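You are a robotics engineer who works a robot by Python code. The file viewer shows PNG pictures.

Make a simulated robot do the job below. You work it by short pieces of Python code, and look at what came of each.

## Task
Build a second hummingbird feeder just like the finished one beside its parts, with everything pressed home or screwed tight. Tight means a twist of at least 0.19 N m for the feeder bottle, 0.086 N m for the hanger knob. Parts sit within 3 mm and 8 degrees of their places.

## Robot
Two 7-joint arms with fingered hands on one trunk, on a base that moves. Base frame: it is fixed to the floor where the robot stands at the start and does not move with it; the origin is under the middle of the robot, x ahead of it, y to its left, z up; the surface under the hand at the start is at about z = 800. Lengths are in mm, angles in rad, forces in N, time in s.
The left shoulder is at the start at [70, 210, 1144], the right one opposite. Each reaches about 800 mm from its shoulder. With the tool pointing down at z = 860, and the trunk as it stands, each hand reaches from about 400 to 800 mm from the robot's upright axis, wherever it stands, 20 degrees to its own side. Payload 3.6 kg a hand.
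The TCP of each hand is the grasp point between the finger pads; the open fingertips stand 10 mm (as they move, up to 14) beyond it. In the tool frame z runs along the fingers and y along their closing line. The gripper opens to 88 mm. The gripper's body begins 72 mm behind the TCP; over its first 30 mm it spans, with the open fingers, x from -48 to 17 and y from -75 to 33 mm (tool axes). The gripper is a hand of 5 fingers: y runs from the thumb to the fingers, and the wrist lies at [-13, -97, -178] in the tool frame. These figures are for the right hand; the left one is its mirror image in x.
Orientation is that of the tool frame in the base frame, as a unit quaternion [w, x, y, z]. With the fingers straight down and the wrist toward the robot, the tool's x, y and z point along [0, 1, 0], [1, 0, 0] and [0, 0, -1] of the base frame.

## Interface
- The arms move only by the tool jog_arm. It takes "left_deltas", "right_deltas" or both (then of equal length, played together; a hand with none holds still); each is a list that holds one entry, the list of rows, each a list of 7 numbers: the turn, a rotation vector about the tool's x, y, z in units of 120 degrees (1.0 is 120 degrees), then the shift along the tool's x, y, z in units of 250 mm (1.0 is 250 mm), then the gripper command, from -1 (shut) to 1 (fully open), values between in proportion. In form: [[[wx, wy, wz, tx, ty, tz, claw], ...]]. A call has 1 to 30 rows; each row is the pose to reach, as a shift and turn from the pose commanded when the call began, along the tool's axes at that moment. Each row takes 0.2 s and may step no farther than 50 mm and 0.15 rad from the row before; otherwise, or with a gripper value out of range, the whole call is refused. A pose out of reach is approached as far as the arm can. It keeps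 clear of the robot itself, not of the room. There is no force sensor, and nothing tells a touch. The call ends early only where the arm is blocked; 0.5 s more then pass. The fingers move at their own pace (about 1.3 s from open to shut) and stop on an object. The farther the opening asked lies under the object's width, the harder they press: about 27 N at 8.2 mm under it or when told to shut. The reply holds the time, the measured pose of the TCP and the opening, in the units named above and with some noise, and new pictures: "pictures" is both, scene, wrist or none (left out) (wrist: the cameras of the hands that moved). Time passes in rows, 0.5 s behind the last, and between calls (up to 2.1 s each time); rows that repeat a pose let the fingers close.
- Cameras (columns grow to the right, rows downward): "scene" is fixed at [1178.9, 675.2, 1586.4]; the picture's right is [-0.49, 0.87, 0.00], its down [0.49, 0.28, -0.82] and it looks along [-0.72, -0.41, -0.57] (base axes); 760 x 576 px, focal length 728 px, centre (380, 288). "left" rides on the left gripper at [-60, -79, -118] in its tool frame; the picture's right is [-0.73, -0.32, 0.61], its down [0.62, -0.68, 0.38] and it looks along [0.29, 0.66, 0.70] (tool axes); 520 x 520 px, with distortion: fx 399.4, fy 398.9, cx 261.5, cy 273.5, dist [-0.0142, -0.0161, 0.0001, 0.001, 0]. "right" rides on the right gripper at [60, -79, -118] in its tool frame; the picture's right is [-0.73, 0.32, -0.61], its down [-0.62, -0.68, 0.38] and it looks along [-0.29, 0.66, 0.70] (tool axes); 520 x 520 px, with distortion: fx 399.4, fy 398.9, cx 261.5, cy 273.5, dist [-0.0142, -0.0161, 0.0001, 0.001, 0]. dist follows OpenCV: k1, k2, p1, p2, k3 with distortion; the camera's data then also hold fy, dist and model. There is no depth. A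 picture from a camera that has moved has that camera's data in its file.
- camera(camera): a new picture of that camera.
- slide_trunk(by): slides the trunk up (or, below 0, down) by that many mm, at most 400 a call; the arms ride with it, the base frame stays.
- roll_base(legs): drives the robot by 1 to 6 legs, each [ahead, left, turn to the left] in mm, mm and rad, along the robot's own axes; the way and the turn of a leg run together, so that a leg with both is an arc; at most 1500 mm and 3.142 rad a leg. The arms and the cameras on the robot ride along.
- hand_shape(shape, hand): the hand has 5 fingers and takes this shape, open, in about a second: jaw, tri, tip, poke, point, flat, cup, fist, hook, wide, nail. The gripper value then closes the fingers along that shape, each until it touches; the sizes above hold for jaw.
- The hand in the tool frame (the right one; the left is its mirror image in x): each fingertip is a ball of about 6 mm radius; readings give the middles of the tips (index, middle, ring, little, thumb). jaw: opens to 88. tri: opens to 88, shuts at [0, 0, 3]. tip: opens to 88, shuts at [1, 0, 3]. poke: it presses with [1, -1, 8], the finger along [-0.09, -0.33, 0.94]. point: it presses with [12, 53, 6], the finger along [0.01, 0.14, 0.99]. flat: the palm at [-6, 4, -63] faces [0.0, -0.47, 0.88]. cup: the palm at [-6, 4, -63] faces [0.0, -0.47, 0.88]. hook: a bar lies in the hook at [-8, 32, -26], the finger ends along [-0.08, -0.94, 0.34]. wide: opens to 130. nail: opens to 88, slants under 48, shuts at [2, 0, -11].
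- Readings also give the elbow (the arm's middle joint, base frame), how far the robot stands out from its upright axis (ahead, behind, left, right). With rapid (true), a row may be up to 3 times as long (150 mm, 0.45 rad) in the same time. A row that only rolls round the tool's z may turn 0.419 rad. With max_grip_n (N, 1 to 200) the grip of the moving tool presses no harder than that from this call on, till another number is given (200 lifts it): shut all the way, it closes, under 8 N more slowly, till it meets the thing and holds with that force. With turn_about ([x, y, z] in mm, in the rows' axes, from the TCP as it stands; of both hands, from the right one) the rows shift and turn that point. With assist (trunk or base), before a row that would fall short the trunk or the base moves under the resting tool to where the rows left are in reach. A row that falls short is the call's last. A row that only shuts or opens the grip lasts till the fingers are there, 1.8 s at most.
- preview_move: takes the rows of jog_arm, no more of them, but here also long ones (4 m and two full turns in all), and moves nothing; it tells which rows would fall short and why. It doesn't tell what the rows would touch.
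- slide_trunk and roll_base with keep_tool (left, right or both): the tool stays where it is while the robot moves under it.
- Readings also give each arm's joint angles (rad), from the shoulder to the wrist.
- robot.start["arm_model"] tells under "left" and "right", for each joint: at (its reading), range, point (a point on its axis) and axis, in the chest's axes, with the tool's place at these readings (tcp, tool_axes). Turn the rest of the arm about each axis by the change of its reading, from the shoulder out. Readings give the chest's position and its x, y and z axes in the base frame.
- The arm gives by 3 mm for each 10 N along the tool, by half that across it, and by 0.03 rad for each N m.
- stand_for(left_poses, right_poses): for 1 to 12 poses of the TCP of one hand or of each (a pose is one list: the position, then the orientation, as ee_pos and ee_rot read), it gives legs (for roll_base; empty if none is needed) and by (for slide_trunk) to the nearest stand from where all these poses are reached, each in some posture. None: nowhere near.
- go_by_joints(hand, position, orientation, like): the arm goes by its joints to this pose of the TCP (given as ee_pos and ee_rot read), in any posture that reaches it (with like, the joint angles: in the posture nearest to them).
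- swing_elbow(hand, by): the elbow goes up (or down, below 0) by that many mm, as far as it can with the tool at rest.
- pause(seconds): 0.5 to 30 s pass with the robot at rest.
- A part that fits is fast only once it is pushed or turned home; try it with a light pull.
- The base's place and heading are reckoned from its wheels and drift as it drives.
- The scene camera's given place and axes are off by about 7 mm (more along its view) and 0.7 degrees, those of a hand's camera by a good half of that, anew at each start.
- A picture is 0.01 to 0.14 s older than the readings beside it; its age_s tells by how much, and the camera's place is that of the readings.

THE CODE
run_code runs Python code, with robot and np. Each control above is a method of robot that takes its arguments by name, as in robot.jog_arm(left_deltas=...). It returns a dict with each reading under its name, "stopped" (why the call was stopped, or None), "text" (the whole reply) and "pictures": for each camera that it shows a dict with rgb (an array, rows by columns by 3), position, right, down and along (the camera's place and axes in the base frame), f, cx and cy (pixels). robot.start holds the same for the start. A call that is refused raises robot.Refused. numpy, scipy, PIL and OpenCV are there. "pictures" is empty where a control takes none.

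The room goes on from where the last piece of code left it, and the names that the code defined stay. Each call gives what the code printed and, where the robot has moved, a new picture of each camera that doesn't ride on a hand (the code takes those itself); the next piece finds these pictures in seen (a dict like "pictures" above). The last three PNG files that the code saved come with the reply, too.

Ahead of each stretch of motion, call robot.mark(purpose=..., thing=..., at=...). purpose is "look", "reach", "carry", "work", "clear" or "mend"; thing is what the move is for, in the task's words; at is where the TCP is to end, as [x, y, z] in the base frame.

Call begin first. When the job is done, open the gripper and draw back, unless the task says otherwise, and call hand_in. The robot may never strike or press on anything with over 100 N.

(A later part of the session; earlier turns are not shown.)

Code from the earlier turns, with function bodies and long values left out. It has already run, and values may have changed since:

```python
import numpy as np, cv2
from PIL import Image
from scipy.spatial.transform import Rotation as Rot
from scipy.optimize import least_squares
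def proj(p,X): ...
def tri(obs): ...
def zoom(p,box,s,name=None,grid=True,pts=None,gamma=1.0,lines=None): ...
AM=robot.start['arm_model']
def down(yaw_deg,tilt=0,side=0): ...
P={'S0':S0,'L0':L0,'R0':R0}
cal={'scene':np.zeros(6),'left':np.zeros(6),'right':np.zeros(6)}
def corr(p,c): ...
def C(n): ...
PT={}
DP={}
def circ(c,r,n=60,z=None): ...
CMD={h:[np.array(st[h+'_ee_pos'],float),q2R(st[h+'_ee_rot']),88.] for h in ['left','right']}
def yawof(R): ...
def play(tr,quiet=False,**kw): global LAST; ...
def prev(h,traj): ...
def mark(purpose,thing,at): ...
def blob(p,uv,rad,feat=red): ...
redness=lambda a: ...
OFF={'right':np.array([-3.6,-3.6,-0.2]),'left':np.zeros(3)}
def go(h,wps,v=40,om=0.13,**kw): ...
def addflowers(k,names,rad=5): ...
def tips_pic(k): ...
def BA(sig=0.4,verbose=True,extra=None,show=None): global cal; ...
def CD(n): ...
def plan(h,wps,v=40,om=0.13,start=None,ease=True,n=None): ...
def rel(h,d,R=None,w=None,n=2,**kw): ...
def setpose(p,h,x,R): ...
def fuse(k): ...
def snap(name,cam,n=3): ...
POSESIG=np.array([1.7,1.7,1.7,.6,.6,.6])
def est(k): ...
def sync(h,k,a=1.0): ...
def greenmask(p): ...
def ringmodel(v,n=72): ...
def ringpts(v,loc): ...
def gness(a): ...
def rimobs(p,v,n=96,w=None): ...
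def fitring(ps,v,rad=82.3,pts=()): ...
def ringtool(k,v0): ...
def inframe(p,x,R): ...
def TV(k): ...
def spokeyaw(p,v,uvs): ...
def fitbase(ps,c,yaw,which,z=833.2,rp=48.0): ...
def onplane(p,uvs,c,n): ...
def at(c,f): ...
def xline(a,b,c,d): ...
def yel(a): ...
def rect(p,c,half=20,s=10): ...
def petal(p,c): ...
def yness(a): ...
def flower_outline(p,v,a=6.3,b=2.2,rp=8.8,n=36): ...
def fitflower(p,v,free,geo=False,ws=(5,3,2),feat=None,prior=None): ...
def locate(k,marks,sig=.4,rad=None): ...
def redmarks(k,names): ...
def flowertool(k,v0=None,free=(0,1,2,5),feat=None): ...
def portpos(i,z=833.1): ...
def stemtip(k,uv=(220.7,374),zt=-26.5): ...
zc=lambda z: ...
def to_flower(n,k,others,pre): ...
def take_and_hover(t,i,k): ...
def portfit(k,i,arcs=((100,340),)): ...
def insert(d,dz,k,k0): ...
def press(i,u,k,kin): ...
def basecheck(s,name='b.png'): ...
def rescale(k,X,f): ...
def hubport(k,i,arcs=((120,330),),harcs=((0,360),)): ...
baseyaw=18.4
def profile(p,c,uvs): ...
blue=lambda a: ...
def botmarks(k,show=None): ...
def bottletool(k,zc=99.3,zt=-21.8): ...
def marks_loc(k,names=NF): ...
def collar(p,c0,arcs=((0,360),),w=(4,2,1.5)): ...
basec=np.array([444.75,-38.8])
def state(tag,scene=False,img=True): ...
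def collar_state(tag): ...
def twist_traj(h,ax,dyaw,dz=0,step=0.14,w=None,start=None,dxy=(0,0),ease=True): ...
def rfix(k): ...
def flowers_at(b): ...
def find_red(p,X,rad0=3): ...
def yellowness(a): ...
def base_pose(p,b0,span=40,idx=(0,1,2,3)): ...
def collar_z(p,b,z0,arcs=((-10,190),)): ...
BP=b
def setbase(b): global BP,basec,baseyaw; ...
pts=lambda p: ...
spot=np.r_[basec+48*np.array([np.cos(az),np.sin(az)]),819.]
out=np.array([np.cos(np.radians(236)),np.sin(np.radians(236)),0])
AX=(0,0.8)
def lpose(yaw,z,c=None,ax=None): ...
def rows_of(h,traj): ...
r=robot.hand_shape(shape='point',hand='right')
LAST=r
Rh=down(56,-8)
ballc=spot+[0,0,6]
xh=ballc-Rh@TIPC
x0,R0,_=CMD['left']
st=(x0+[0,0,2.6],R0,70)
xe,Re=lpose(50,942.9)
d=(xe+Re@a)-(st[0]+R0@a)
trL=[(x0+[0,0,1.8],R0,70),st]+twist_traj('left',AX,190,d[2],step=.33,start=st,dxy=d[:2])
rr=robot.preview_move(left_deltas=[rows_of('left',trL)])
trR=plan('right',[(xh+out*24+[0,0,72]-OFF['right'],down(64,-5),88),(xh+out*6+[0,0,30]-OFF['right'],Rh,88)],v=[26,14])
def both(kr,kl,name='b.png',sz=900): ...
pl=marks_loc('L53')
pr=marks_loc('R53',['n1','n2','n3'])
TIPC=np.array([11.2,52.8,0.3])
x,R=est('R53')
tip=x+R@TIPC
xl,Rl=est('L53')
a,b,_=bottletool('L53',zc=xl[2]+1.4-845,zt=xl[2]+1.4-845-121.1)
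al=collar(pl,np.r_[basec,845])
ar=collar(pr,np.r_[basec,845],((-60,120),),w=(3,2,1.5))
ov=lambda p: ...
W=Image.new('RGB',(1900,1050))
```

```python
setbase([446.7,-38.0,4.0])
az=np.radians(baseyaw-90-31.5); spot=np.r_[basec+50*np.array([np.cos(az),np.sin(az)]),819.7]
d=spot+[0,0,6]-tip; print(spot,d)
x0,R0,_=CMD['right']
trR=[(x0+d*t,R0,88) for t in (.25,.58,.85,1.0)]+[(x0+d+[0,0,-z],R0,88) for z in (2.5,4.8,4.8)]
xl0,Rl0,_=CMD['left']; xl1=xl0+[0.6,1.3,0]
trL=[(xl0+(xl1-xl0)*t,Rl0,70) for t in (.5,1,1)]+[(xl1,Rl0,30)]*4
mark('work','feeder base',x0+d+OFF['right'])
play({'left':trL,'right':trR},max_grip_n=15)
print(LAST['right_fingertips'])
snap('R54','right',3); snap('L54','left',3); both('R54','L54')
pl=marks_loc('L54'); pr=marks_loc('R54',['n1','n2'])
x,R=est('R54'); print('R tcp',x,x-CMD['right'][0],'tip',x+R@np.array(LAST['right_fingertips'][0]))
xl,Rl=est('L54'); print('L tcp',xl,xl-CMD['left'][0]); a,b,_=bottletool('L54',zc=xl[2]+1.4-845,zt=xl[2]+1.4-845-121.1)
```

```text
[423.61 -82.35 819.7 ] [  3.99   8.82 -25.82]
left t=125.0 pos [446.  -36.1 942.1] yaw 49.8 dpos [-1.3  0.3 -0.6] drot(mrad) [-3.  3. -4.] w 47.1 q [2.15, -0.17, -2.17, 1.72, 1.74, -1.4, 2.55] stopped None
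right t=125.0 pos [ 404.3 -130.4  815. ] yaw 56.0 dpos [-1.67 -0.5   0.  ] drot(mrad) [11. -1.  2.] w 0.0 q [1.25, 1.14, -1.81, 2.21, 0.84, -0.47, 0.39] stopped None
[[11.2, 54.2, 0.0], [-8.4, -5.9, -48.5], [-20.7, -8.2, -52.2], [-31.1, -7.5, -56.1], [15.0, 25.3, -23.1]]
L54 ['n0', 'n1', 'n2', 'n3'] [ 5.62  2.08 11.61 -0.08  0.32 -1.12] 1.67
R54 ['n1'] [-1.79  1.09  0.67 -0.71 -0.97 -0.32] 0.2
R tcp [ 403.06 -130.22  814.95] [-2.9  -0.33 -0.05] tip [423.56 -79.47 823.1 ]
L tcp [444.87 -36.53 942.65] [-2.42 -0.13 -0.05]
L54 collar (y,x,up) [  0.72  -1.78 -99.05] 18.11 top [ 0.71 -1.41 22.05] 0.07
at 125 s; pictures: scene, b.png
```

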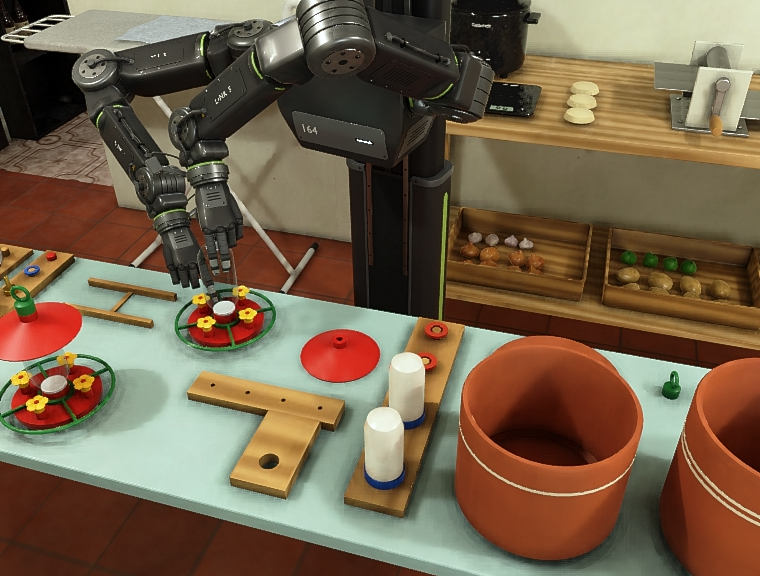

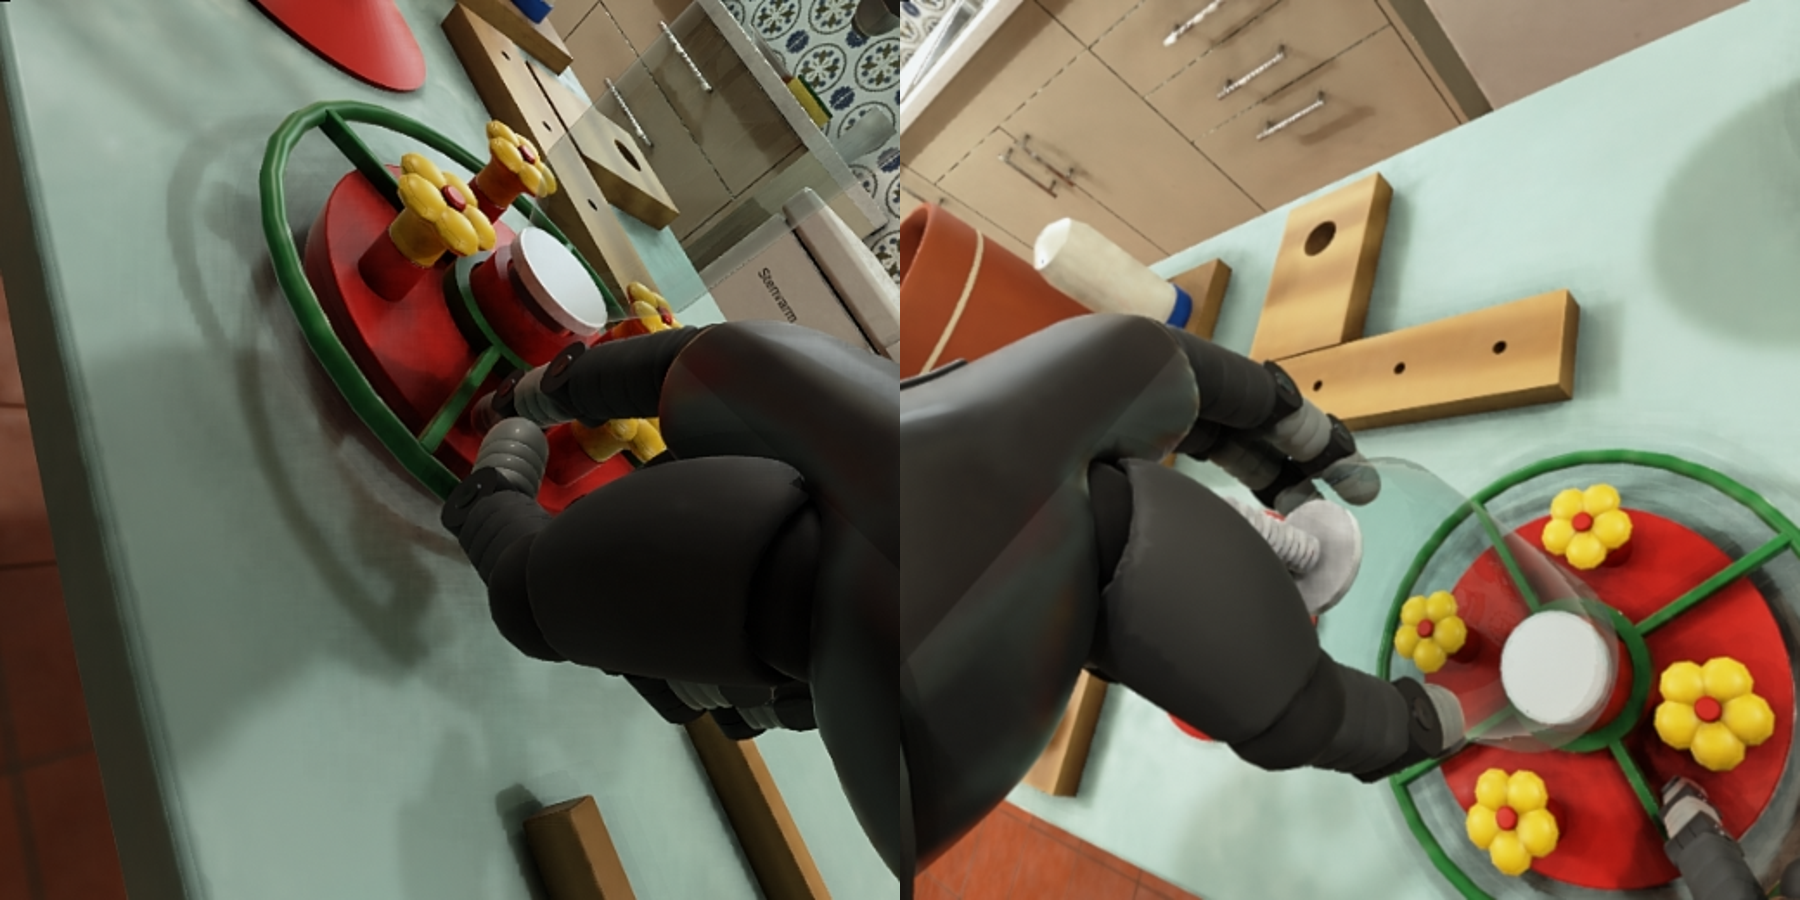

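```python
print({k:np.round(v,1).tolist() for k,v in PT.items()})
W=Image.new('RGB',(1900,1050)); pts=lambda p:proj(p,np.array(list(PT.values())))
W.paste(zoom(C('R54'),(170,20,380,230),5,gamma=.7,pts=pts(C('R54'))),(0,0)); W.paste(zoom(C('L54'),(220,110,520,520),2.5,gamma=.7,pts=pts(C('L54'))) if False else zoom(C('L54'),(220,110,520,520),2,gamma=.7,pts=pts(C('L54'))),(1060,0)); W.save('a.png')
print(POSESIG)
```

```text
{'f1': [581.6, 44.6, 831.3], 'fa': [691.6, -102.5, 849.2], 'fb': [754.9, -127.0, 849.1], 'fc': [666.6, -165.5, 849.3], 'fneck': [710.4, -146.0, 840.0], 'p0': [487.9, -18.7, 833.1], 'neck': [662.8, 210.1, 820.7], 'bt1': [693.2, 257.3, 815.8], 'bt2': [709.9, 179.1, 815.9], 'bt3': [567.1, 230.3, 815.9], 'bt4': [611.8, 19.7, 815.7], 'bt5': [563.7, 9.0, 815.7], 'btop': [662.9, 210.0, 941.8], 'sp1': [740.0, -69.9, 824.7], 'sp2': [633.6, -115.3, 824.8], 'ringc': [486.5, -248.7, 817.8], 'fd': [730.3, -190.3, 849.2], 'rs0': [531.6, -179.4, 817.8], 'rs1': [417.9, -204.5, 817.8], 'rtop': [487.1, -248.4, 820.3], 'rl1': [511.6, -151.5, 814.0], 'rl2': [502.6, -153.4, 813.9], 'rl3': [502.6, -153.4, 801.4], 'p1': [425.0, 7.5, 833.1], 'p2': [399.0, -54.6, 833.2], 'p3': [461.6, -81.1, 833.2], 'rooft': [415.7, 170.1, 835.4], 'f3': [556.6, 157.9, 831.3], 'f4': [544.1, 214.7, 831.2], 'bt6': [513.5, 237.7, 815.6], 'rtop2': [481.5, -250.0, 820.3], 'hub': [443.7, -36.1, 836.0], 'f2': [568.9, 101.1, 831.3], 'n0': [494.4, -34.7, 849.2], 'n1': [443.5, 9.9, 849.3], 'n2': [398.7, -41.4, 849.2], 'n3': [450.1, -86.2, 848.8]}
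[1.7 1.7 1.7 0.6 0.6 0.6]
at 125 s; pictures: a.png
```

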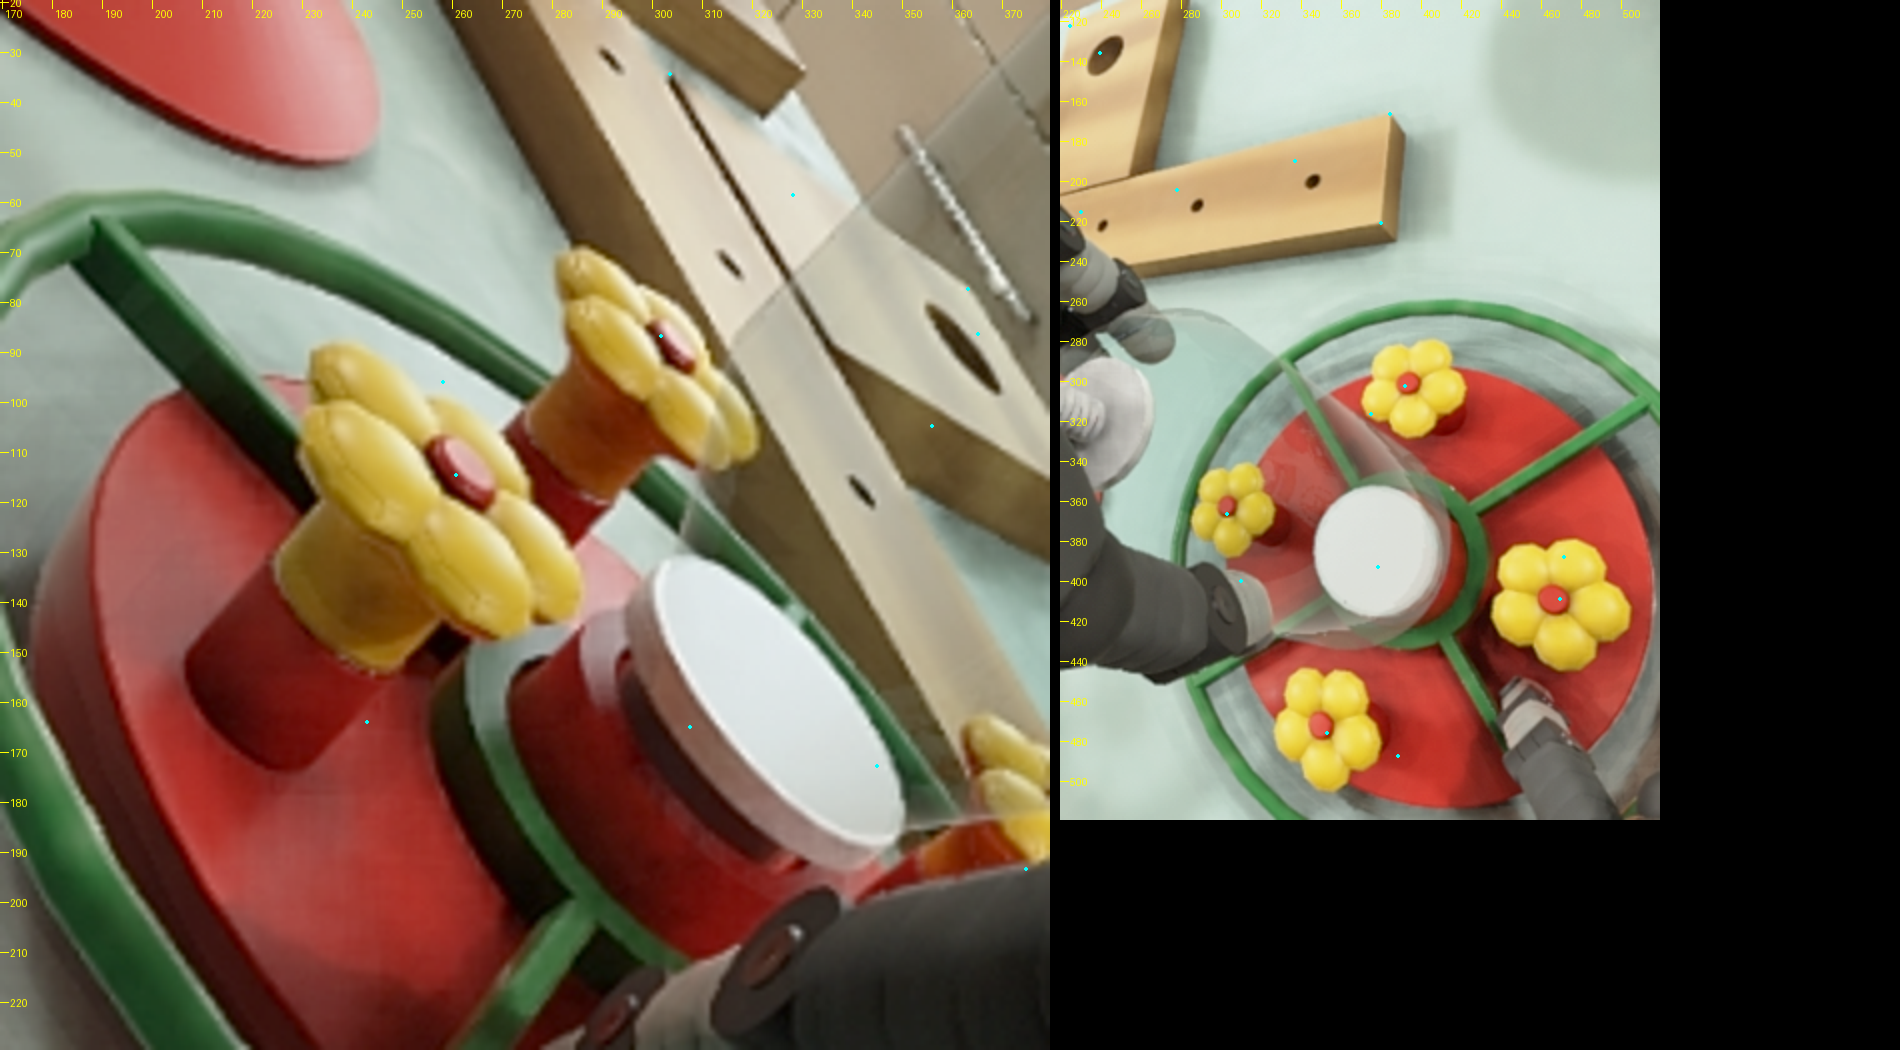

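```python
COLZ=845.
def joint(tag,ridx=(1,2),span=8,z0=None,lidx=(0,1,2,3),show=True):
    global COLZ
    kl,kr='L'+tag,'R'+tag; z0=z0 or COLZ
    b,m,e=base_pose(C(kl),BP,span,idx=lidx); v=np.r_[b,z0,np.zeros(12)]
    for it in range(3):
        pl=corr(P[kl],cal['left']+v[4:10]); pr=corr(P[kr],cal['right']+v[10:16]); F=flowers_at(v[:3]); obs=[]
        for nm,p,idx in (('l',pl,lidx),('r',pr,ridx)):
            for i in idx:
                u=find_red(p,F[i])
                if u is not None: obs.append((nm,i,u))
        c=np.r_[v[:2],v[3]]
        obs.append(('l',4,collar(pl,c)[2])); obs.append(('r',4,collar(pr,c,((-70,150),),w=(5,3,2,1.5))[2]))
        def f(v):
            ps={'l':corr(P[kl],cal['left']+v[4:10]),'r':corr(P[kr],cal['right']+v[10:16])}; X=np.vstack([flowers_at(v[:3]),np.r_[v[:2],v[3]]])
            return np.r_[np.concatenate([(proj(ps[n],X[i])-u)/.4 for n,i,u in obs]),v[4:10]/POSESIG,v[10:16]/POSESIG]
        s=least_squares(f,v,loss='soft_l1',f_scale=2); v=s.x
    DP[kl]=v[4:10]; DP[kr]=v[10:16]; setbase(v[:3]); COLZ=v[3]
    print('base',v[:3],'collar z',round(v[3],2),'res',[(n,i,np.round(np.abs(s.fun[2*j:2*j+2]).max()*.4,1).item()) for j,(n,i,u) in enumerate(obs)])
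    for h,k in (('left',kl),('right',kr)):
        x,R=est(k); print(h,'tcp',x,'give',x-CMD[h][0],'rot give',np.round(Rot.from_matrix(R@CMD[h][1].T).as_rotvec()*1000,1), ('axis in tool',(np.r_[v[:2],v[3]]-x)@R) if h=='left' else ('tip',x+R@np.array(P[k]['rd']['right_fingertips'][0])))
    if show:
        W=Image.new('RGB',(1850,1050)); W.paste(zoom(CD(kr),(170,60,380,270),5,gamma=.7),(0,0)); W.paste(zoom(CD(kl),(260,260,520,520),3,gamma=.8),(1060,0)); W.save('a.png')
    return v
v=joint('54',show=False)
```

```text
base [447.85 -37.25   2.41] collar z 845.24 res [('l', 0, 0.3), ('l', 1, 0.2), ('l', 2, 0.2), ('l', 3, 0.7), ('r', 1, 0.1), ('l', 4, 0.1), ('r', 4, 0.1)]
left tcp [446.34 -35.84 942.72] give [-0.96  0.56  0.02] rot give [-1.6  2.9 -4. ] ('axis in tool', array([-2.18,  0.2 , 97.48]))
right tcp [ 404.   -130.87  815.38] give [-1.97 -0.98  0.38] rot give [12.2 -1.4  2.8] ('tip', array([424.57, -80.15, 823.57]))
at 125 s; pictures: none, as the robot has not moved
```

```python
AXS=(-1.6,0.6)
x0,R0,w0=CMD['left']; st=(x0+[0,0,-1.8],R0,w0)
trL=[st]+twist_traj('left',AXS,-200,-1.8,step=.21,start=st,dxy=(-.3,.5))
xr,Rr,wr=CMD['right']; trR=[(xr+[0,-0.5,-3.2],Rr,wr)]
prev('left',trL)
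mark('work','feeder bottle',trL[-1][0])
play({'left':trL,'right':trR})
print(LAST['right_fingertips'][0])
snap('R55','right',3); snap('L55','left',3); both('R55','L55')
v=joint('55',z0=843.4,span=20)
```

```text
every row is in reach
left fingertips at the last pose, as now bent (base frame): [[420.0, -46.0, 936.0], [429.0, -59.0, 936.0], [465.0, -53.0, 993.0], [470.0, -62.0, 998.0], [477.0, -22.0, 936.0]]
left t=129.4 pos [450.4 -38.4 940.3] yaw -150.0 dpos [ 0.47 -0.84  1.2 ] drot(mrad) [-6.  1. -0.] w 45.6 q [1.69, 0.19, -1.82, 1.29, 2.41, -1.41, -1.67] stopped None
right t=129.4 pos [ 404.3 -131.4  813.8] yaw 56.2 dpos [-1.67 -1.    2.  ] drot(mrad) [20. -5.  4.] w 80.7 q [1.26, 1.14, -1.83, 2.21, 0.83, -0.45, 0.4] stopped None
[11.2, 52.8, -0.9]
base [448.99 -36.69   2.73] collar z 843.54 res [('l', 0, 0.3), ('l', 1, 0.2), ('l', 2, 0.3), ('l', 3, 0.4), ('r', 1, 0.2), ('l', 4, 0.1), ('r', 4, 0.1)]
left tcp [450.65 -37.51 940.35] give [0.72 0.04 1.25] rot give [-6.3  1.3  0.7] ('axis in tool', array([-2.  ,  0.61, 96.8 ]))
right tcp [ 404.68 -131.26  814.92] give [-1.29 -0.86  3.12] rot give [19.8 -7.   4.4] ('tip', array([424.28, -81.84, 824.28]))
at 129 s; pictures: scene, b.png, a.png
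```

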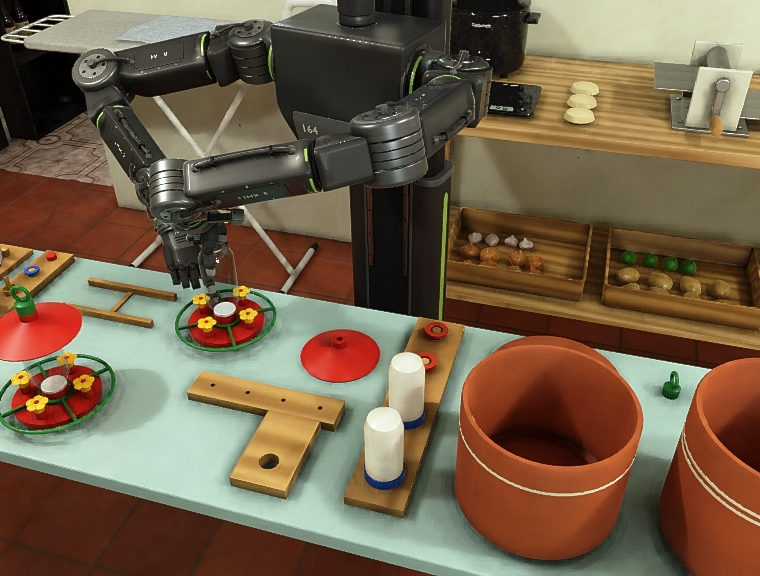

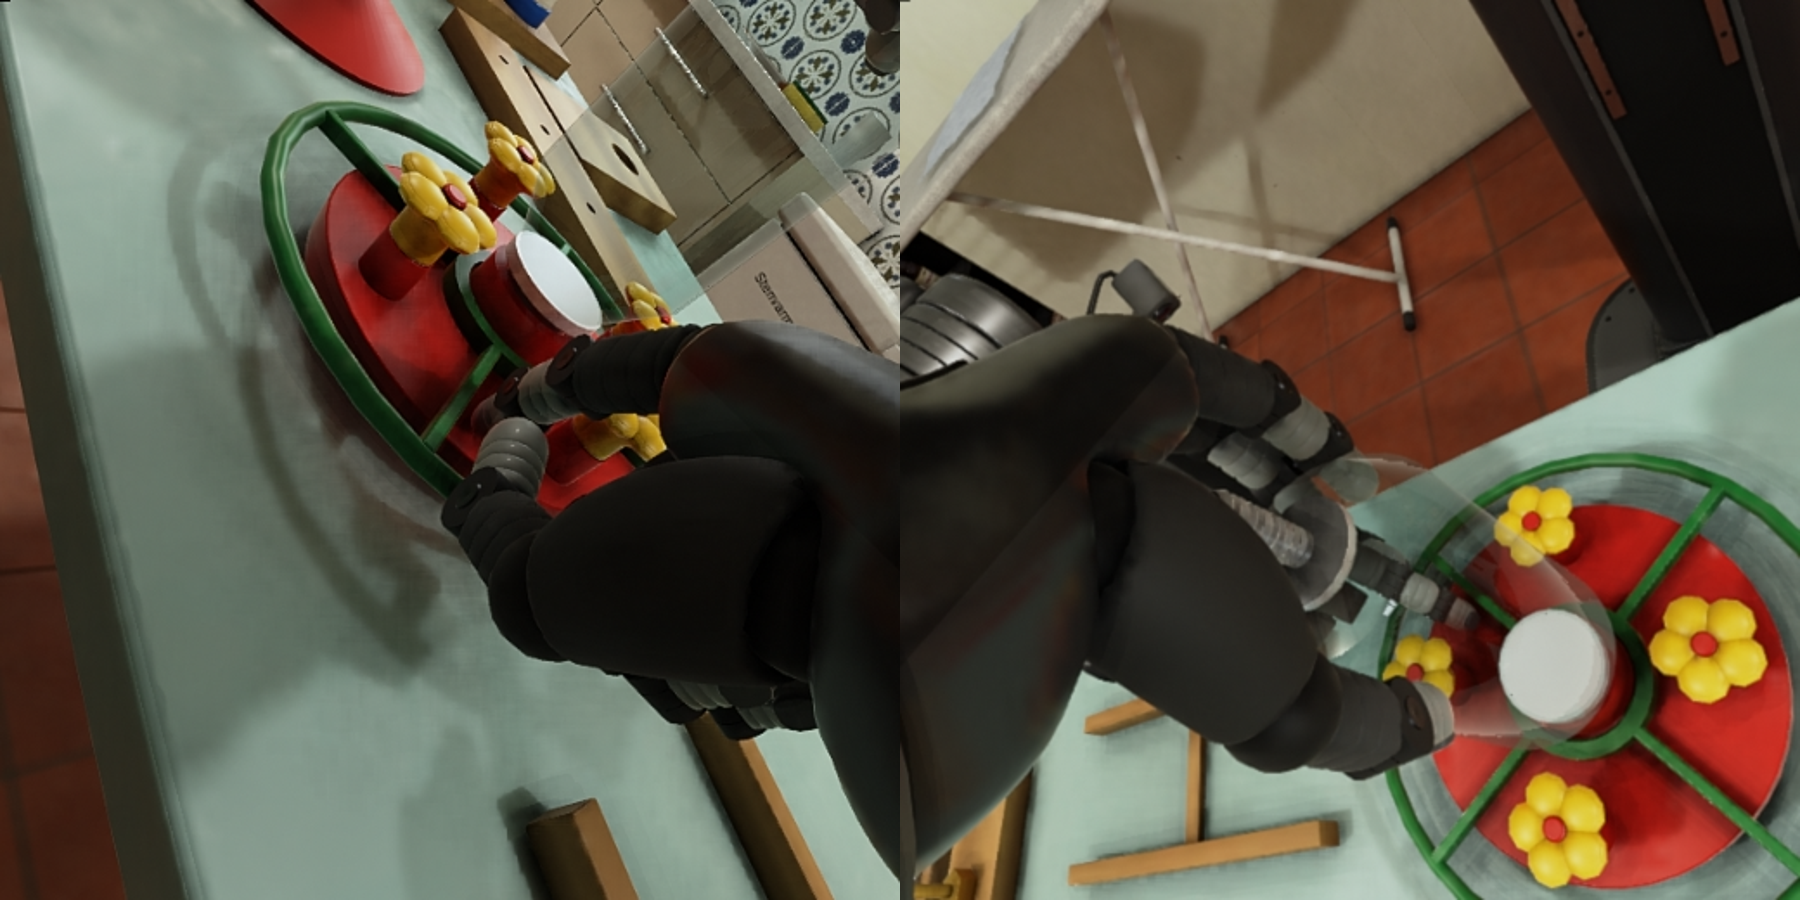

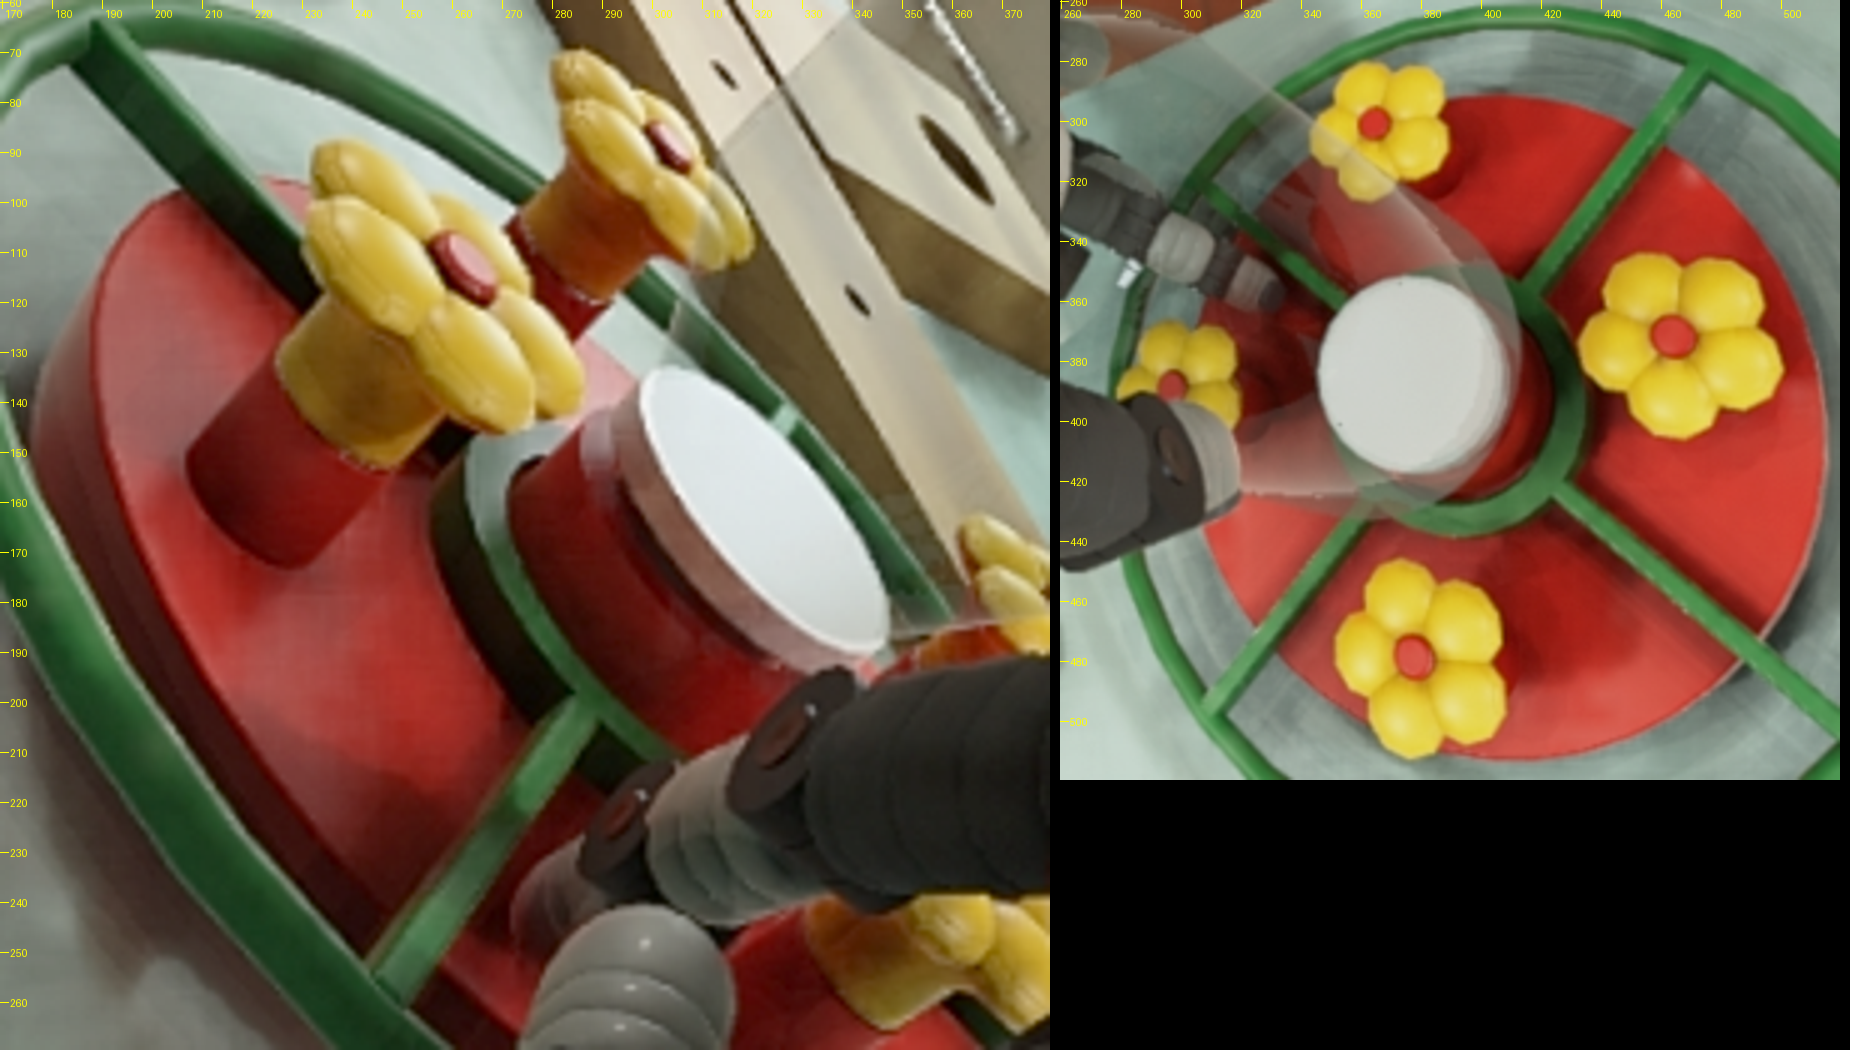

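```python
def regrip_stroke(y0,dyaw,zgrip,cen,press=1.8,pitch=3.05,wopen=70,wshut=30,axg=(-0.5,0.8),off0=(-1.0,-0.6),off1=(-0.1,-0.5),step=.21,relief=1.5,back=.33):
    x0,R0,w0=CMD['left']; a=np.array([*axg,0]); ycur=yawof(R0)
    st=(x0+[0,0,relief],R0,wopen); R1=down(y0); c1=np.r_[np.array(cen)-off0,zgrip]; d=c1-(st[0]+R0@a)
    dy=(y0-ycur)%360
    t1=[st]+twist_traj('left',axg,dy,d[2],step=back,start=st,dxy=d[:2])
    xg=t1[-1][0]; t1+=[(xg,R1,wshut)]
    s2=(xg+[0,0,-press],R1,wshut)
    t2=[s2]+twist_traj('left',axg,dyaw,pitch*dyaw/360,step=step,start=s2,dxy=np.array(off0)-off1)
    return t1,t2
t1,t2=regrip_stroke(55,-205,941.2,(448.4,-37.0))
print(len(t1),len(t2))
mark('work','feeder bottle',t2[-1][0])
play({'left':t1})
if not LAST['stopped'] and 44<LAST['left_grip_width']<49:
    play({'left':t2})
snap('R56','right',3); snap('L56','left',3)
v=joint('56',z0=841.8,span=12)
```

```text
14 20
left t=131.4 pos [450.4 -35.6 940.6] yaw -61.5 dpos [ 1.87  1.17 -0.6 ] drot(mrad) [   -3.    -2. -2033.] w 71.6 q [2.35, 0.07, -2.56, 1.98, 2.2, 0.0, 0.15] stopped None
base [447.04 -39.03   2.62] collar z 843.51 res [('l', 0, 0.3), ('l', 1, 0.5), ('l', 2, 0.3), ('l', 3, 0.6), ('r', 1, 0.2), ('l', 4, 0.1), ('r', 4, 0.0)]
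left tcp [449.89 -34.26 941.29] give [1.36 2.51 0.09] rot give [   -4.6    -1.1 -2034. ] ('axis in tool', array([-4.41,  2.72, 97.8 ]))
right tcp [ 404.29 -130.59  816.26] give [-1.68 -0.19  4.46] rot give [22.6 -9.1  3.9] ('tip', array([423.47, -83.1 , 824.48]))
at 131 s; pictures: scene, a.png
```

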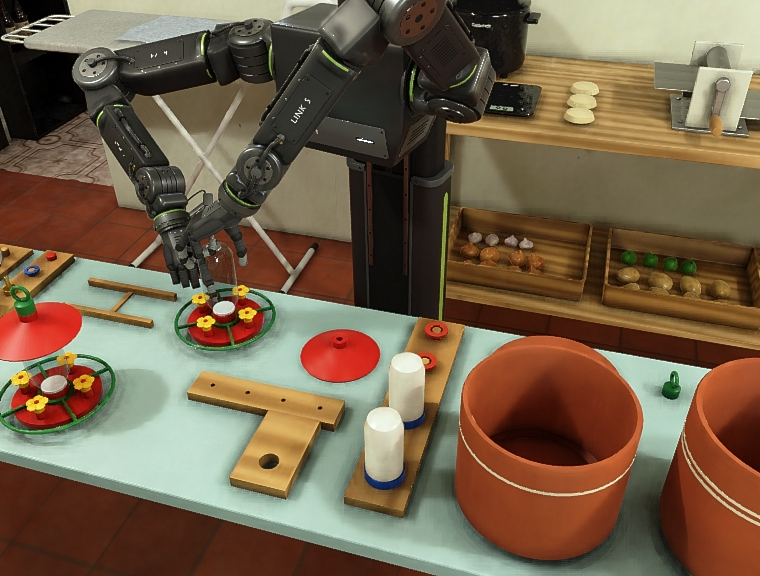

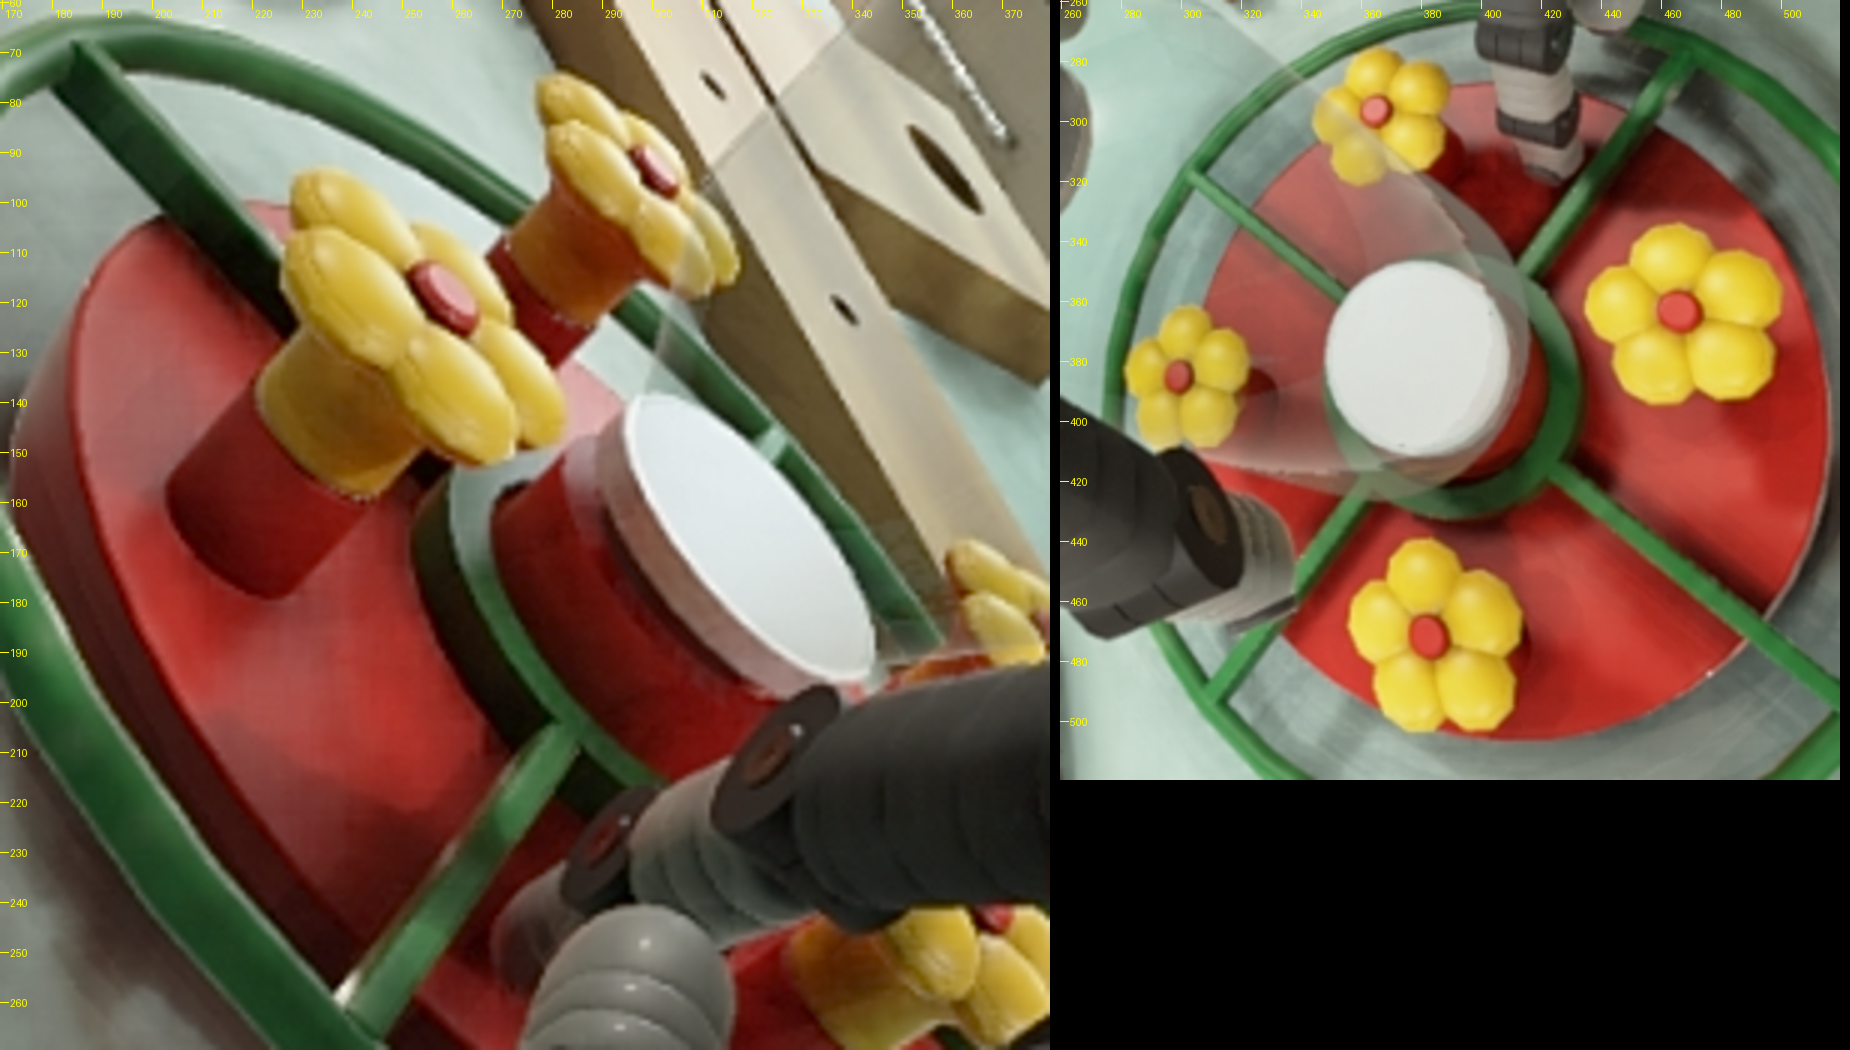

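```python
print(LAST['text'])
s=snap('S56','scene',3); zoom(s,(130,170,290,350),6,'a.png',gamma=.6); both('R56','L56')
```

```text
clock: 131.4
left_ee_pos: [450.4, -35.6, 940.6]
left_ee_rot: [0.001, 0.969, 0.246, -0.001]
left_grip_width: 71.6
left_shape: tri
left_fingertips: [[-8.9, 40.6, 3.0], [8.2, 40.1, 3.6], [21.2, -5.9, -46.8], [30.6, -7.2, -51.8], [0.0, -41.8, 3.5]]
left_joint angles: [2.354, 0.068, -2.564, 1.981, 2.197, 0.005, 0.152]
left_elbow: [304.9, 218.5, 1340.5]
left hand out of reach, approached as far as the arm can: row 7 (row 7: joint 3 at its end (1 is at the shoulder); short by 1.0 mm and 0.244 rad)
right_ee_pos: [402.7, -130.1, 815.2]
right_ee_rot: [0.021, 0.289, 0.954, 0.079]
right_grip_width: 80.7
right_shape: point
right_fingertips: [[10.5, 50.8, 0.1], [-8.4, -5.9, -48.5], [-20.7, -8.2, -52.2], [-31.1, -7.5, -56.1], [15.0, 25.3, -23.1]]
right_joint angles: [1.257, 1.145, -1.827, 2.206, 0.824, -0.442, 0.396]
right_elbow: [213.5, -478.6, 1086.7]
left joints allow a turn about the tool's z of: [1.745, 0.0]
trunk travel left (down, up): [-675.0, 265.0]
robot x, y, heading: [1.0, 1.5, -0.003]
stands out: [505.0, 267.0, 283.0, 546.0]
chest position: [2.1, -0.1, 1140.8]
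chest axes: [[1.0, 0.0001, -0.0016], [-0.0001, 1.0, 0.0002], [0.0016, -0.0002, 1.0]]
at 131 s; pictures: a.png, b.png
```

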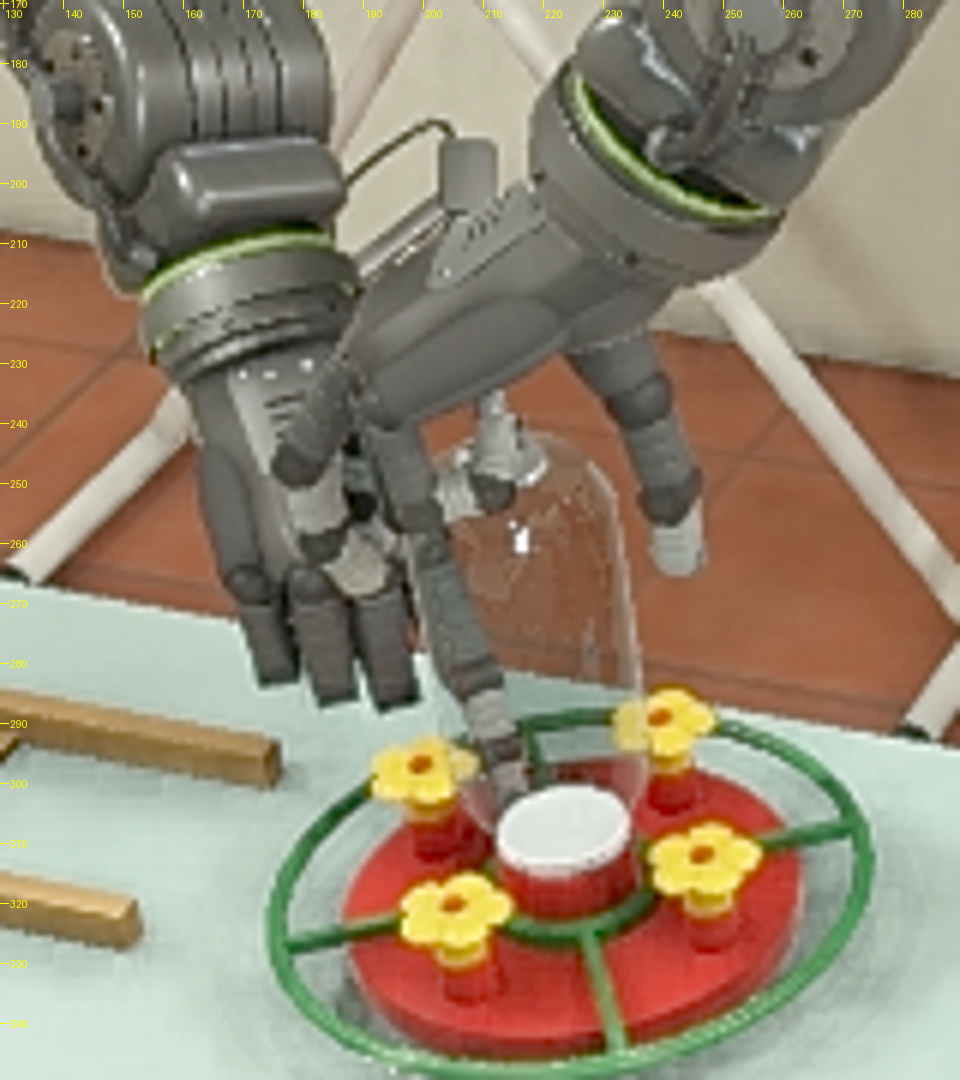

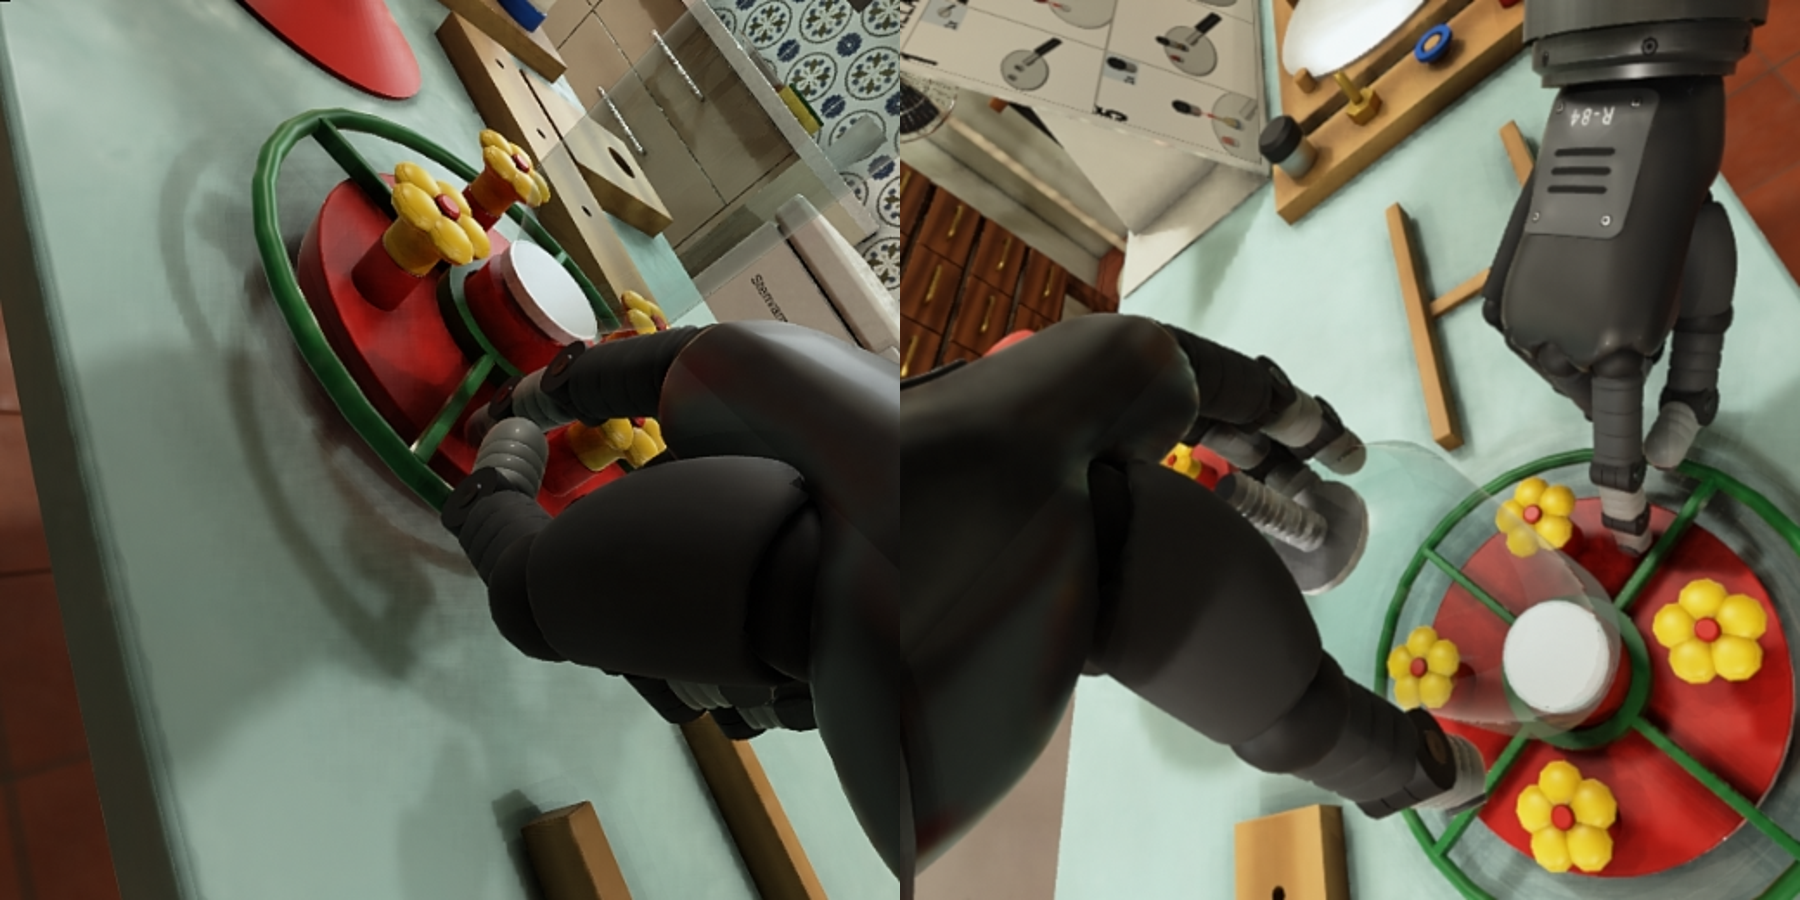

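```python
import re
def cmd_pose(h):
    """the commanded pose, from previews of long straight rows"""
    w=CMD[h][2]/44-1; out=[]
    for d in ([0,0,0],[1500,0,0],[-1500,0,0],[0,1500,0],[0,-1500,0]):
        t=robot.preview_move(**{h+'_deltas':[[[0,0,0,d[0]/250,d[1]/250,d[2]/250,w]]]})['text']
        out.append(np.array(eval(re.search(r'base frame\): (\[\[.*\]\])',t).group(1))))
    X=(out[1]-out[2]).mean(0)/3000; Y=(out[3]-out[4]).mean(0)/3000; R=Rot.from_matrix(np.c_[X,Y,np.cross(X,Y)]).as_matrix()
    tips=np.array(LAST[h+'_fingertips']); return (np.mean(out,0)-tips@R.T).mean(0),R,out
x,R,o=cmd_pose('left'); print(x,yawof(R),R); print(o[1])
print(np.array(AM['left']['range']))
print([round(yawof(t[1]),1) for t in t1]); print(t1[6][0])
```

```text
[449.3  -36.66 941.31] -61.51453463662689 [[ 0.88  0.48 -0.  ]
 [ 0.48 -0.88 -0.  ]
 [-0.   -0.   -1.  ]]
[[1780.  639.  937.]
 [1794.  647.  936.]
 [1783.  694.  987.]
 [1791.  700.  992.]
 [1747.  716.  937.]]
[[-1.15  2.97]
 [-0.4   2.57]
 [-2.57  2.57]
 [ 0.03  2.51]
 [-2.86  2.86]
 [-1.41  1.41]
 [-3.    3.  ]]
[np.float64(-150.0), np.float64(-140.7), np.float64(-122.0), np.float64(-103.4), np.float64(-84.8), np.float64(-66.1), np.float64(-47.5), np.float64(-28.9), np.float64(-10.2), np.float64(8.4), np.float64(27.0), np.float64(45.7), np.float64(55.0), np.float64(55.0)]
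[449.02 -36.04 940.9 ]
at 131 s; pictures: scene
```

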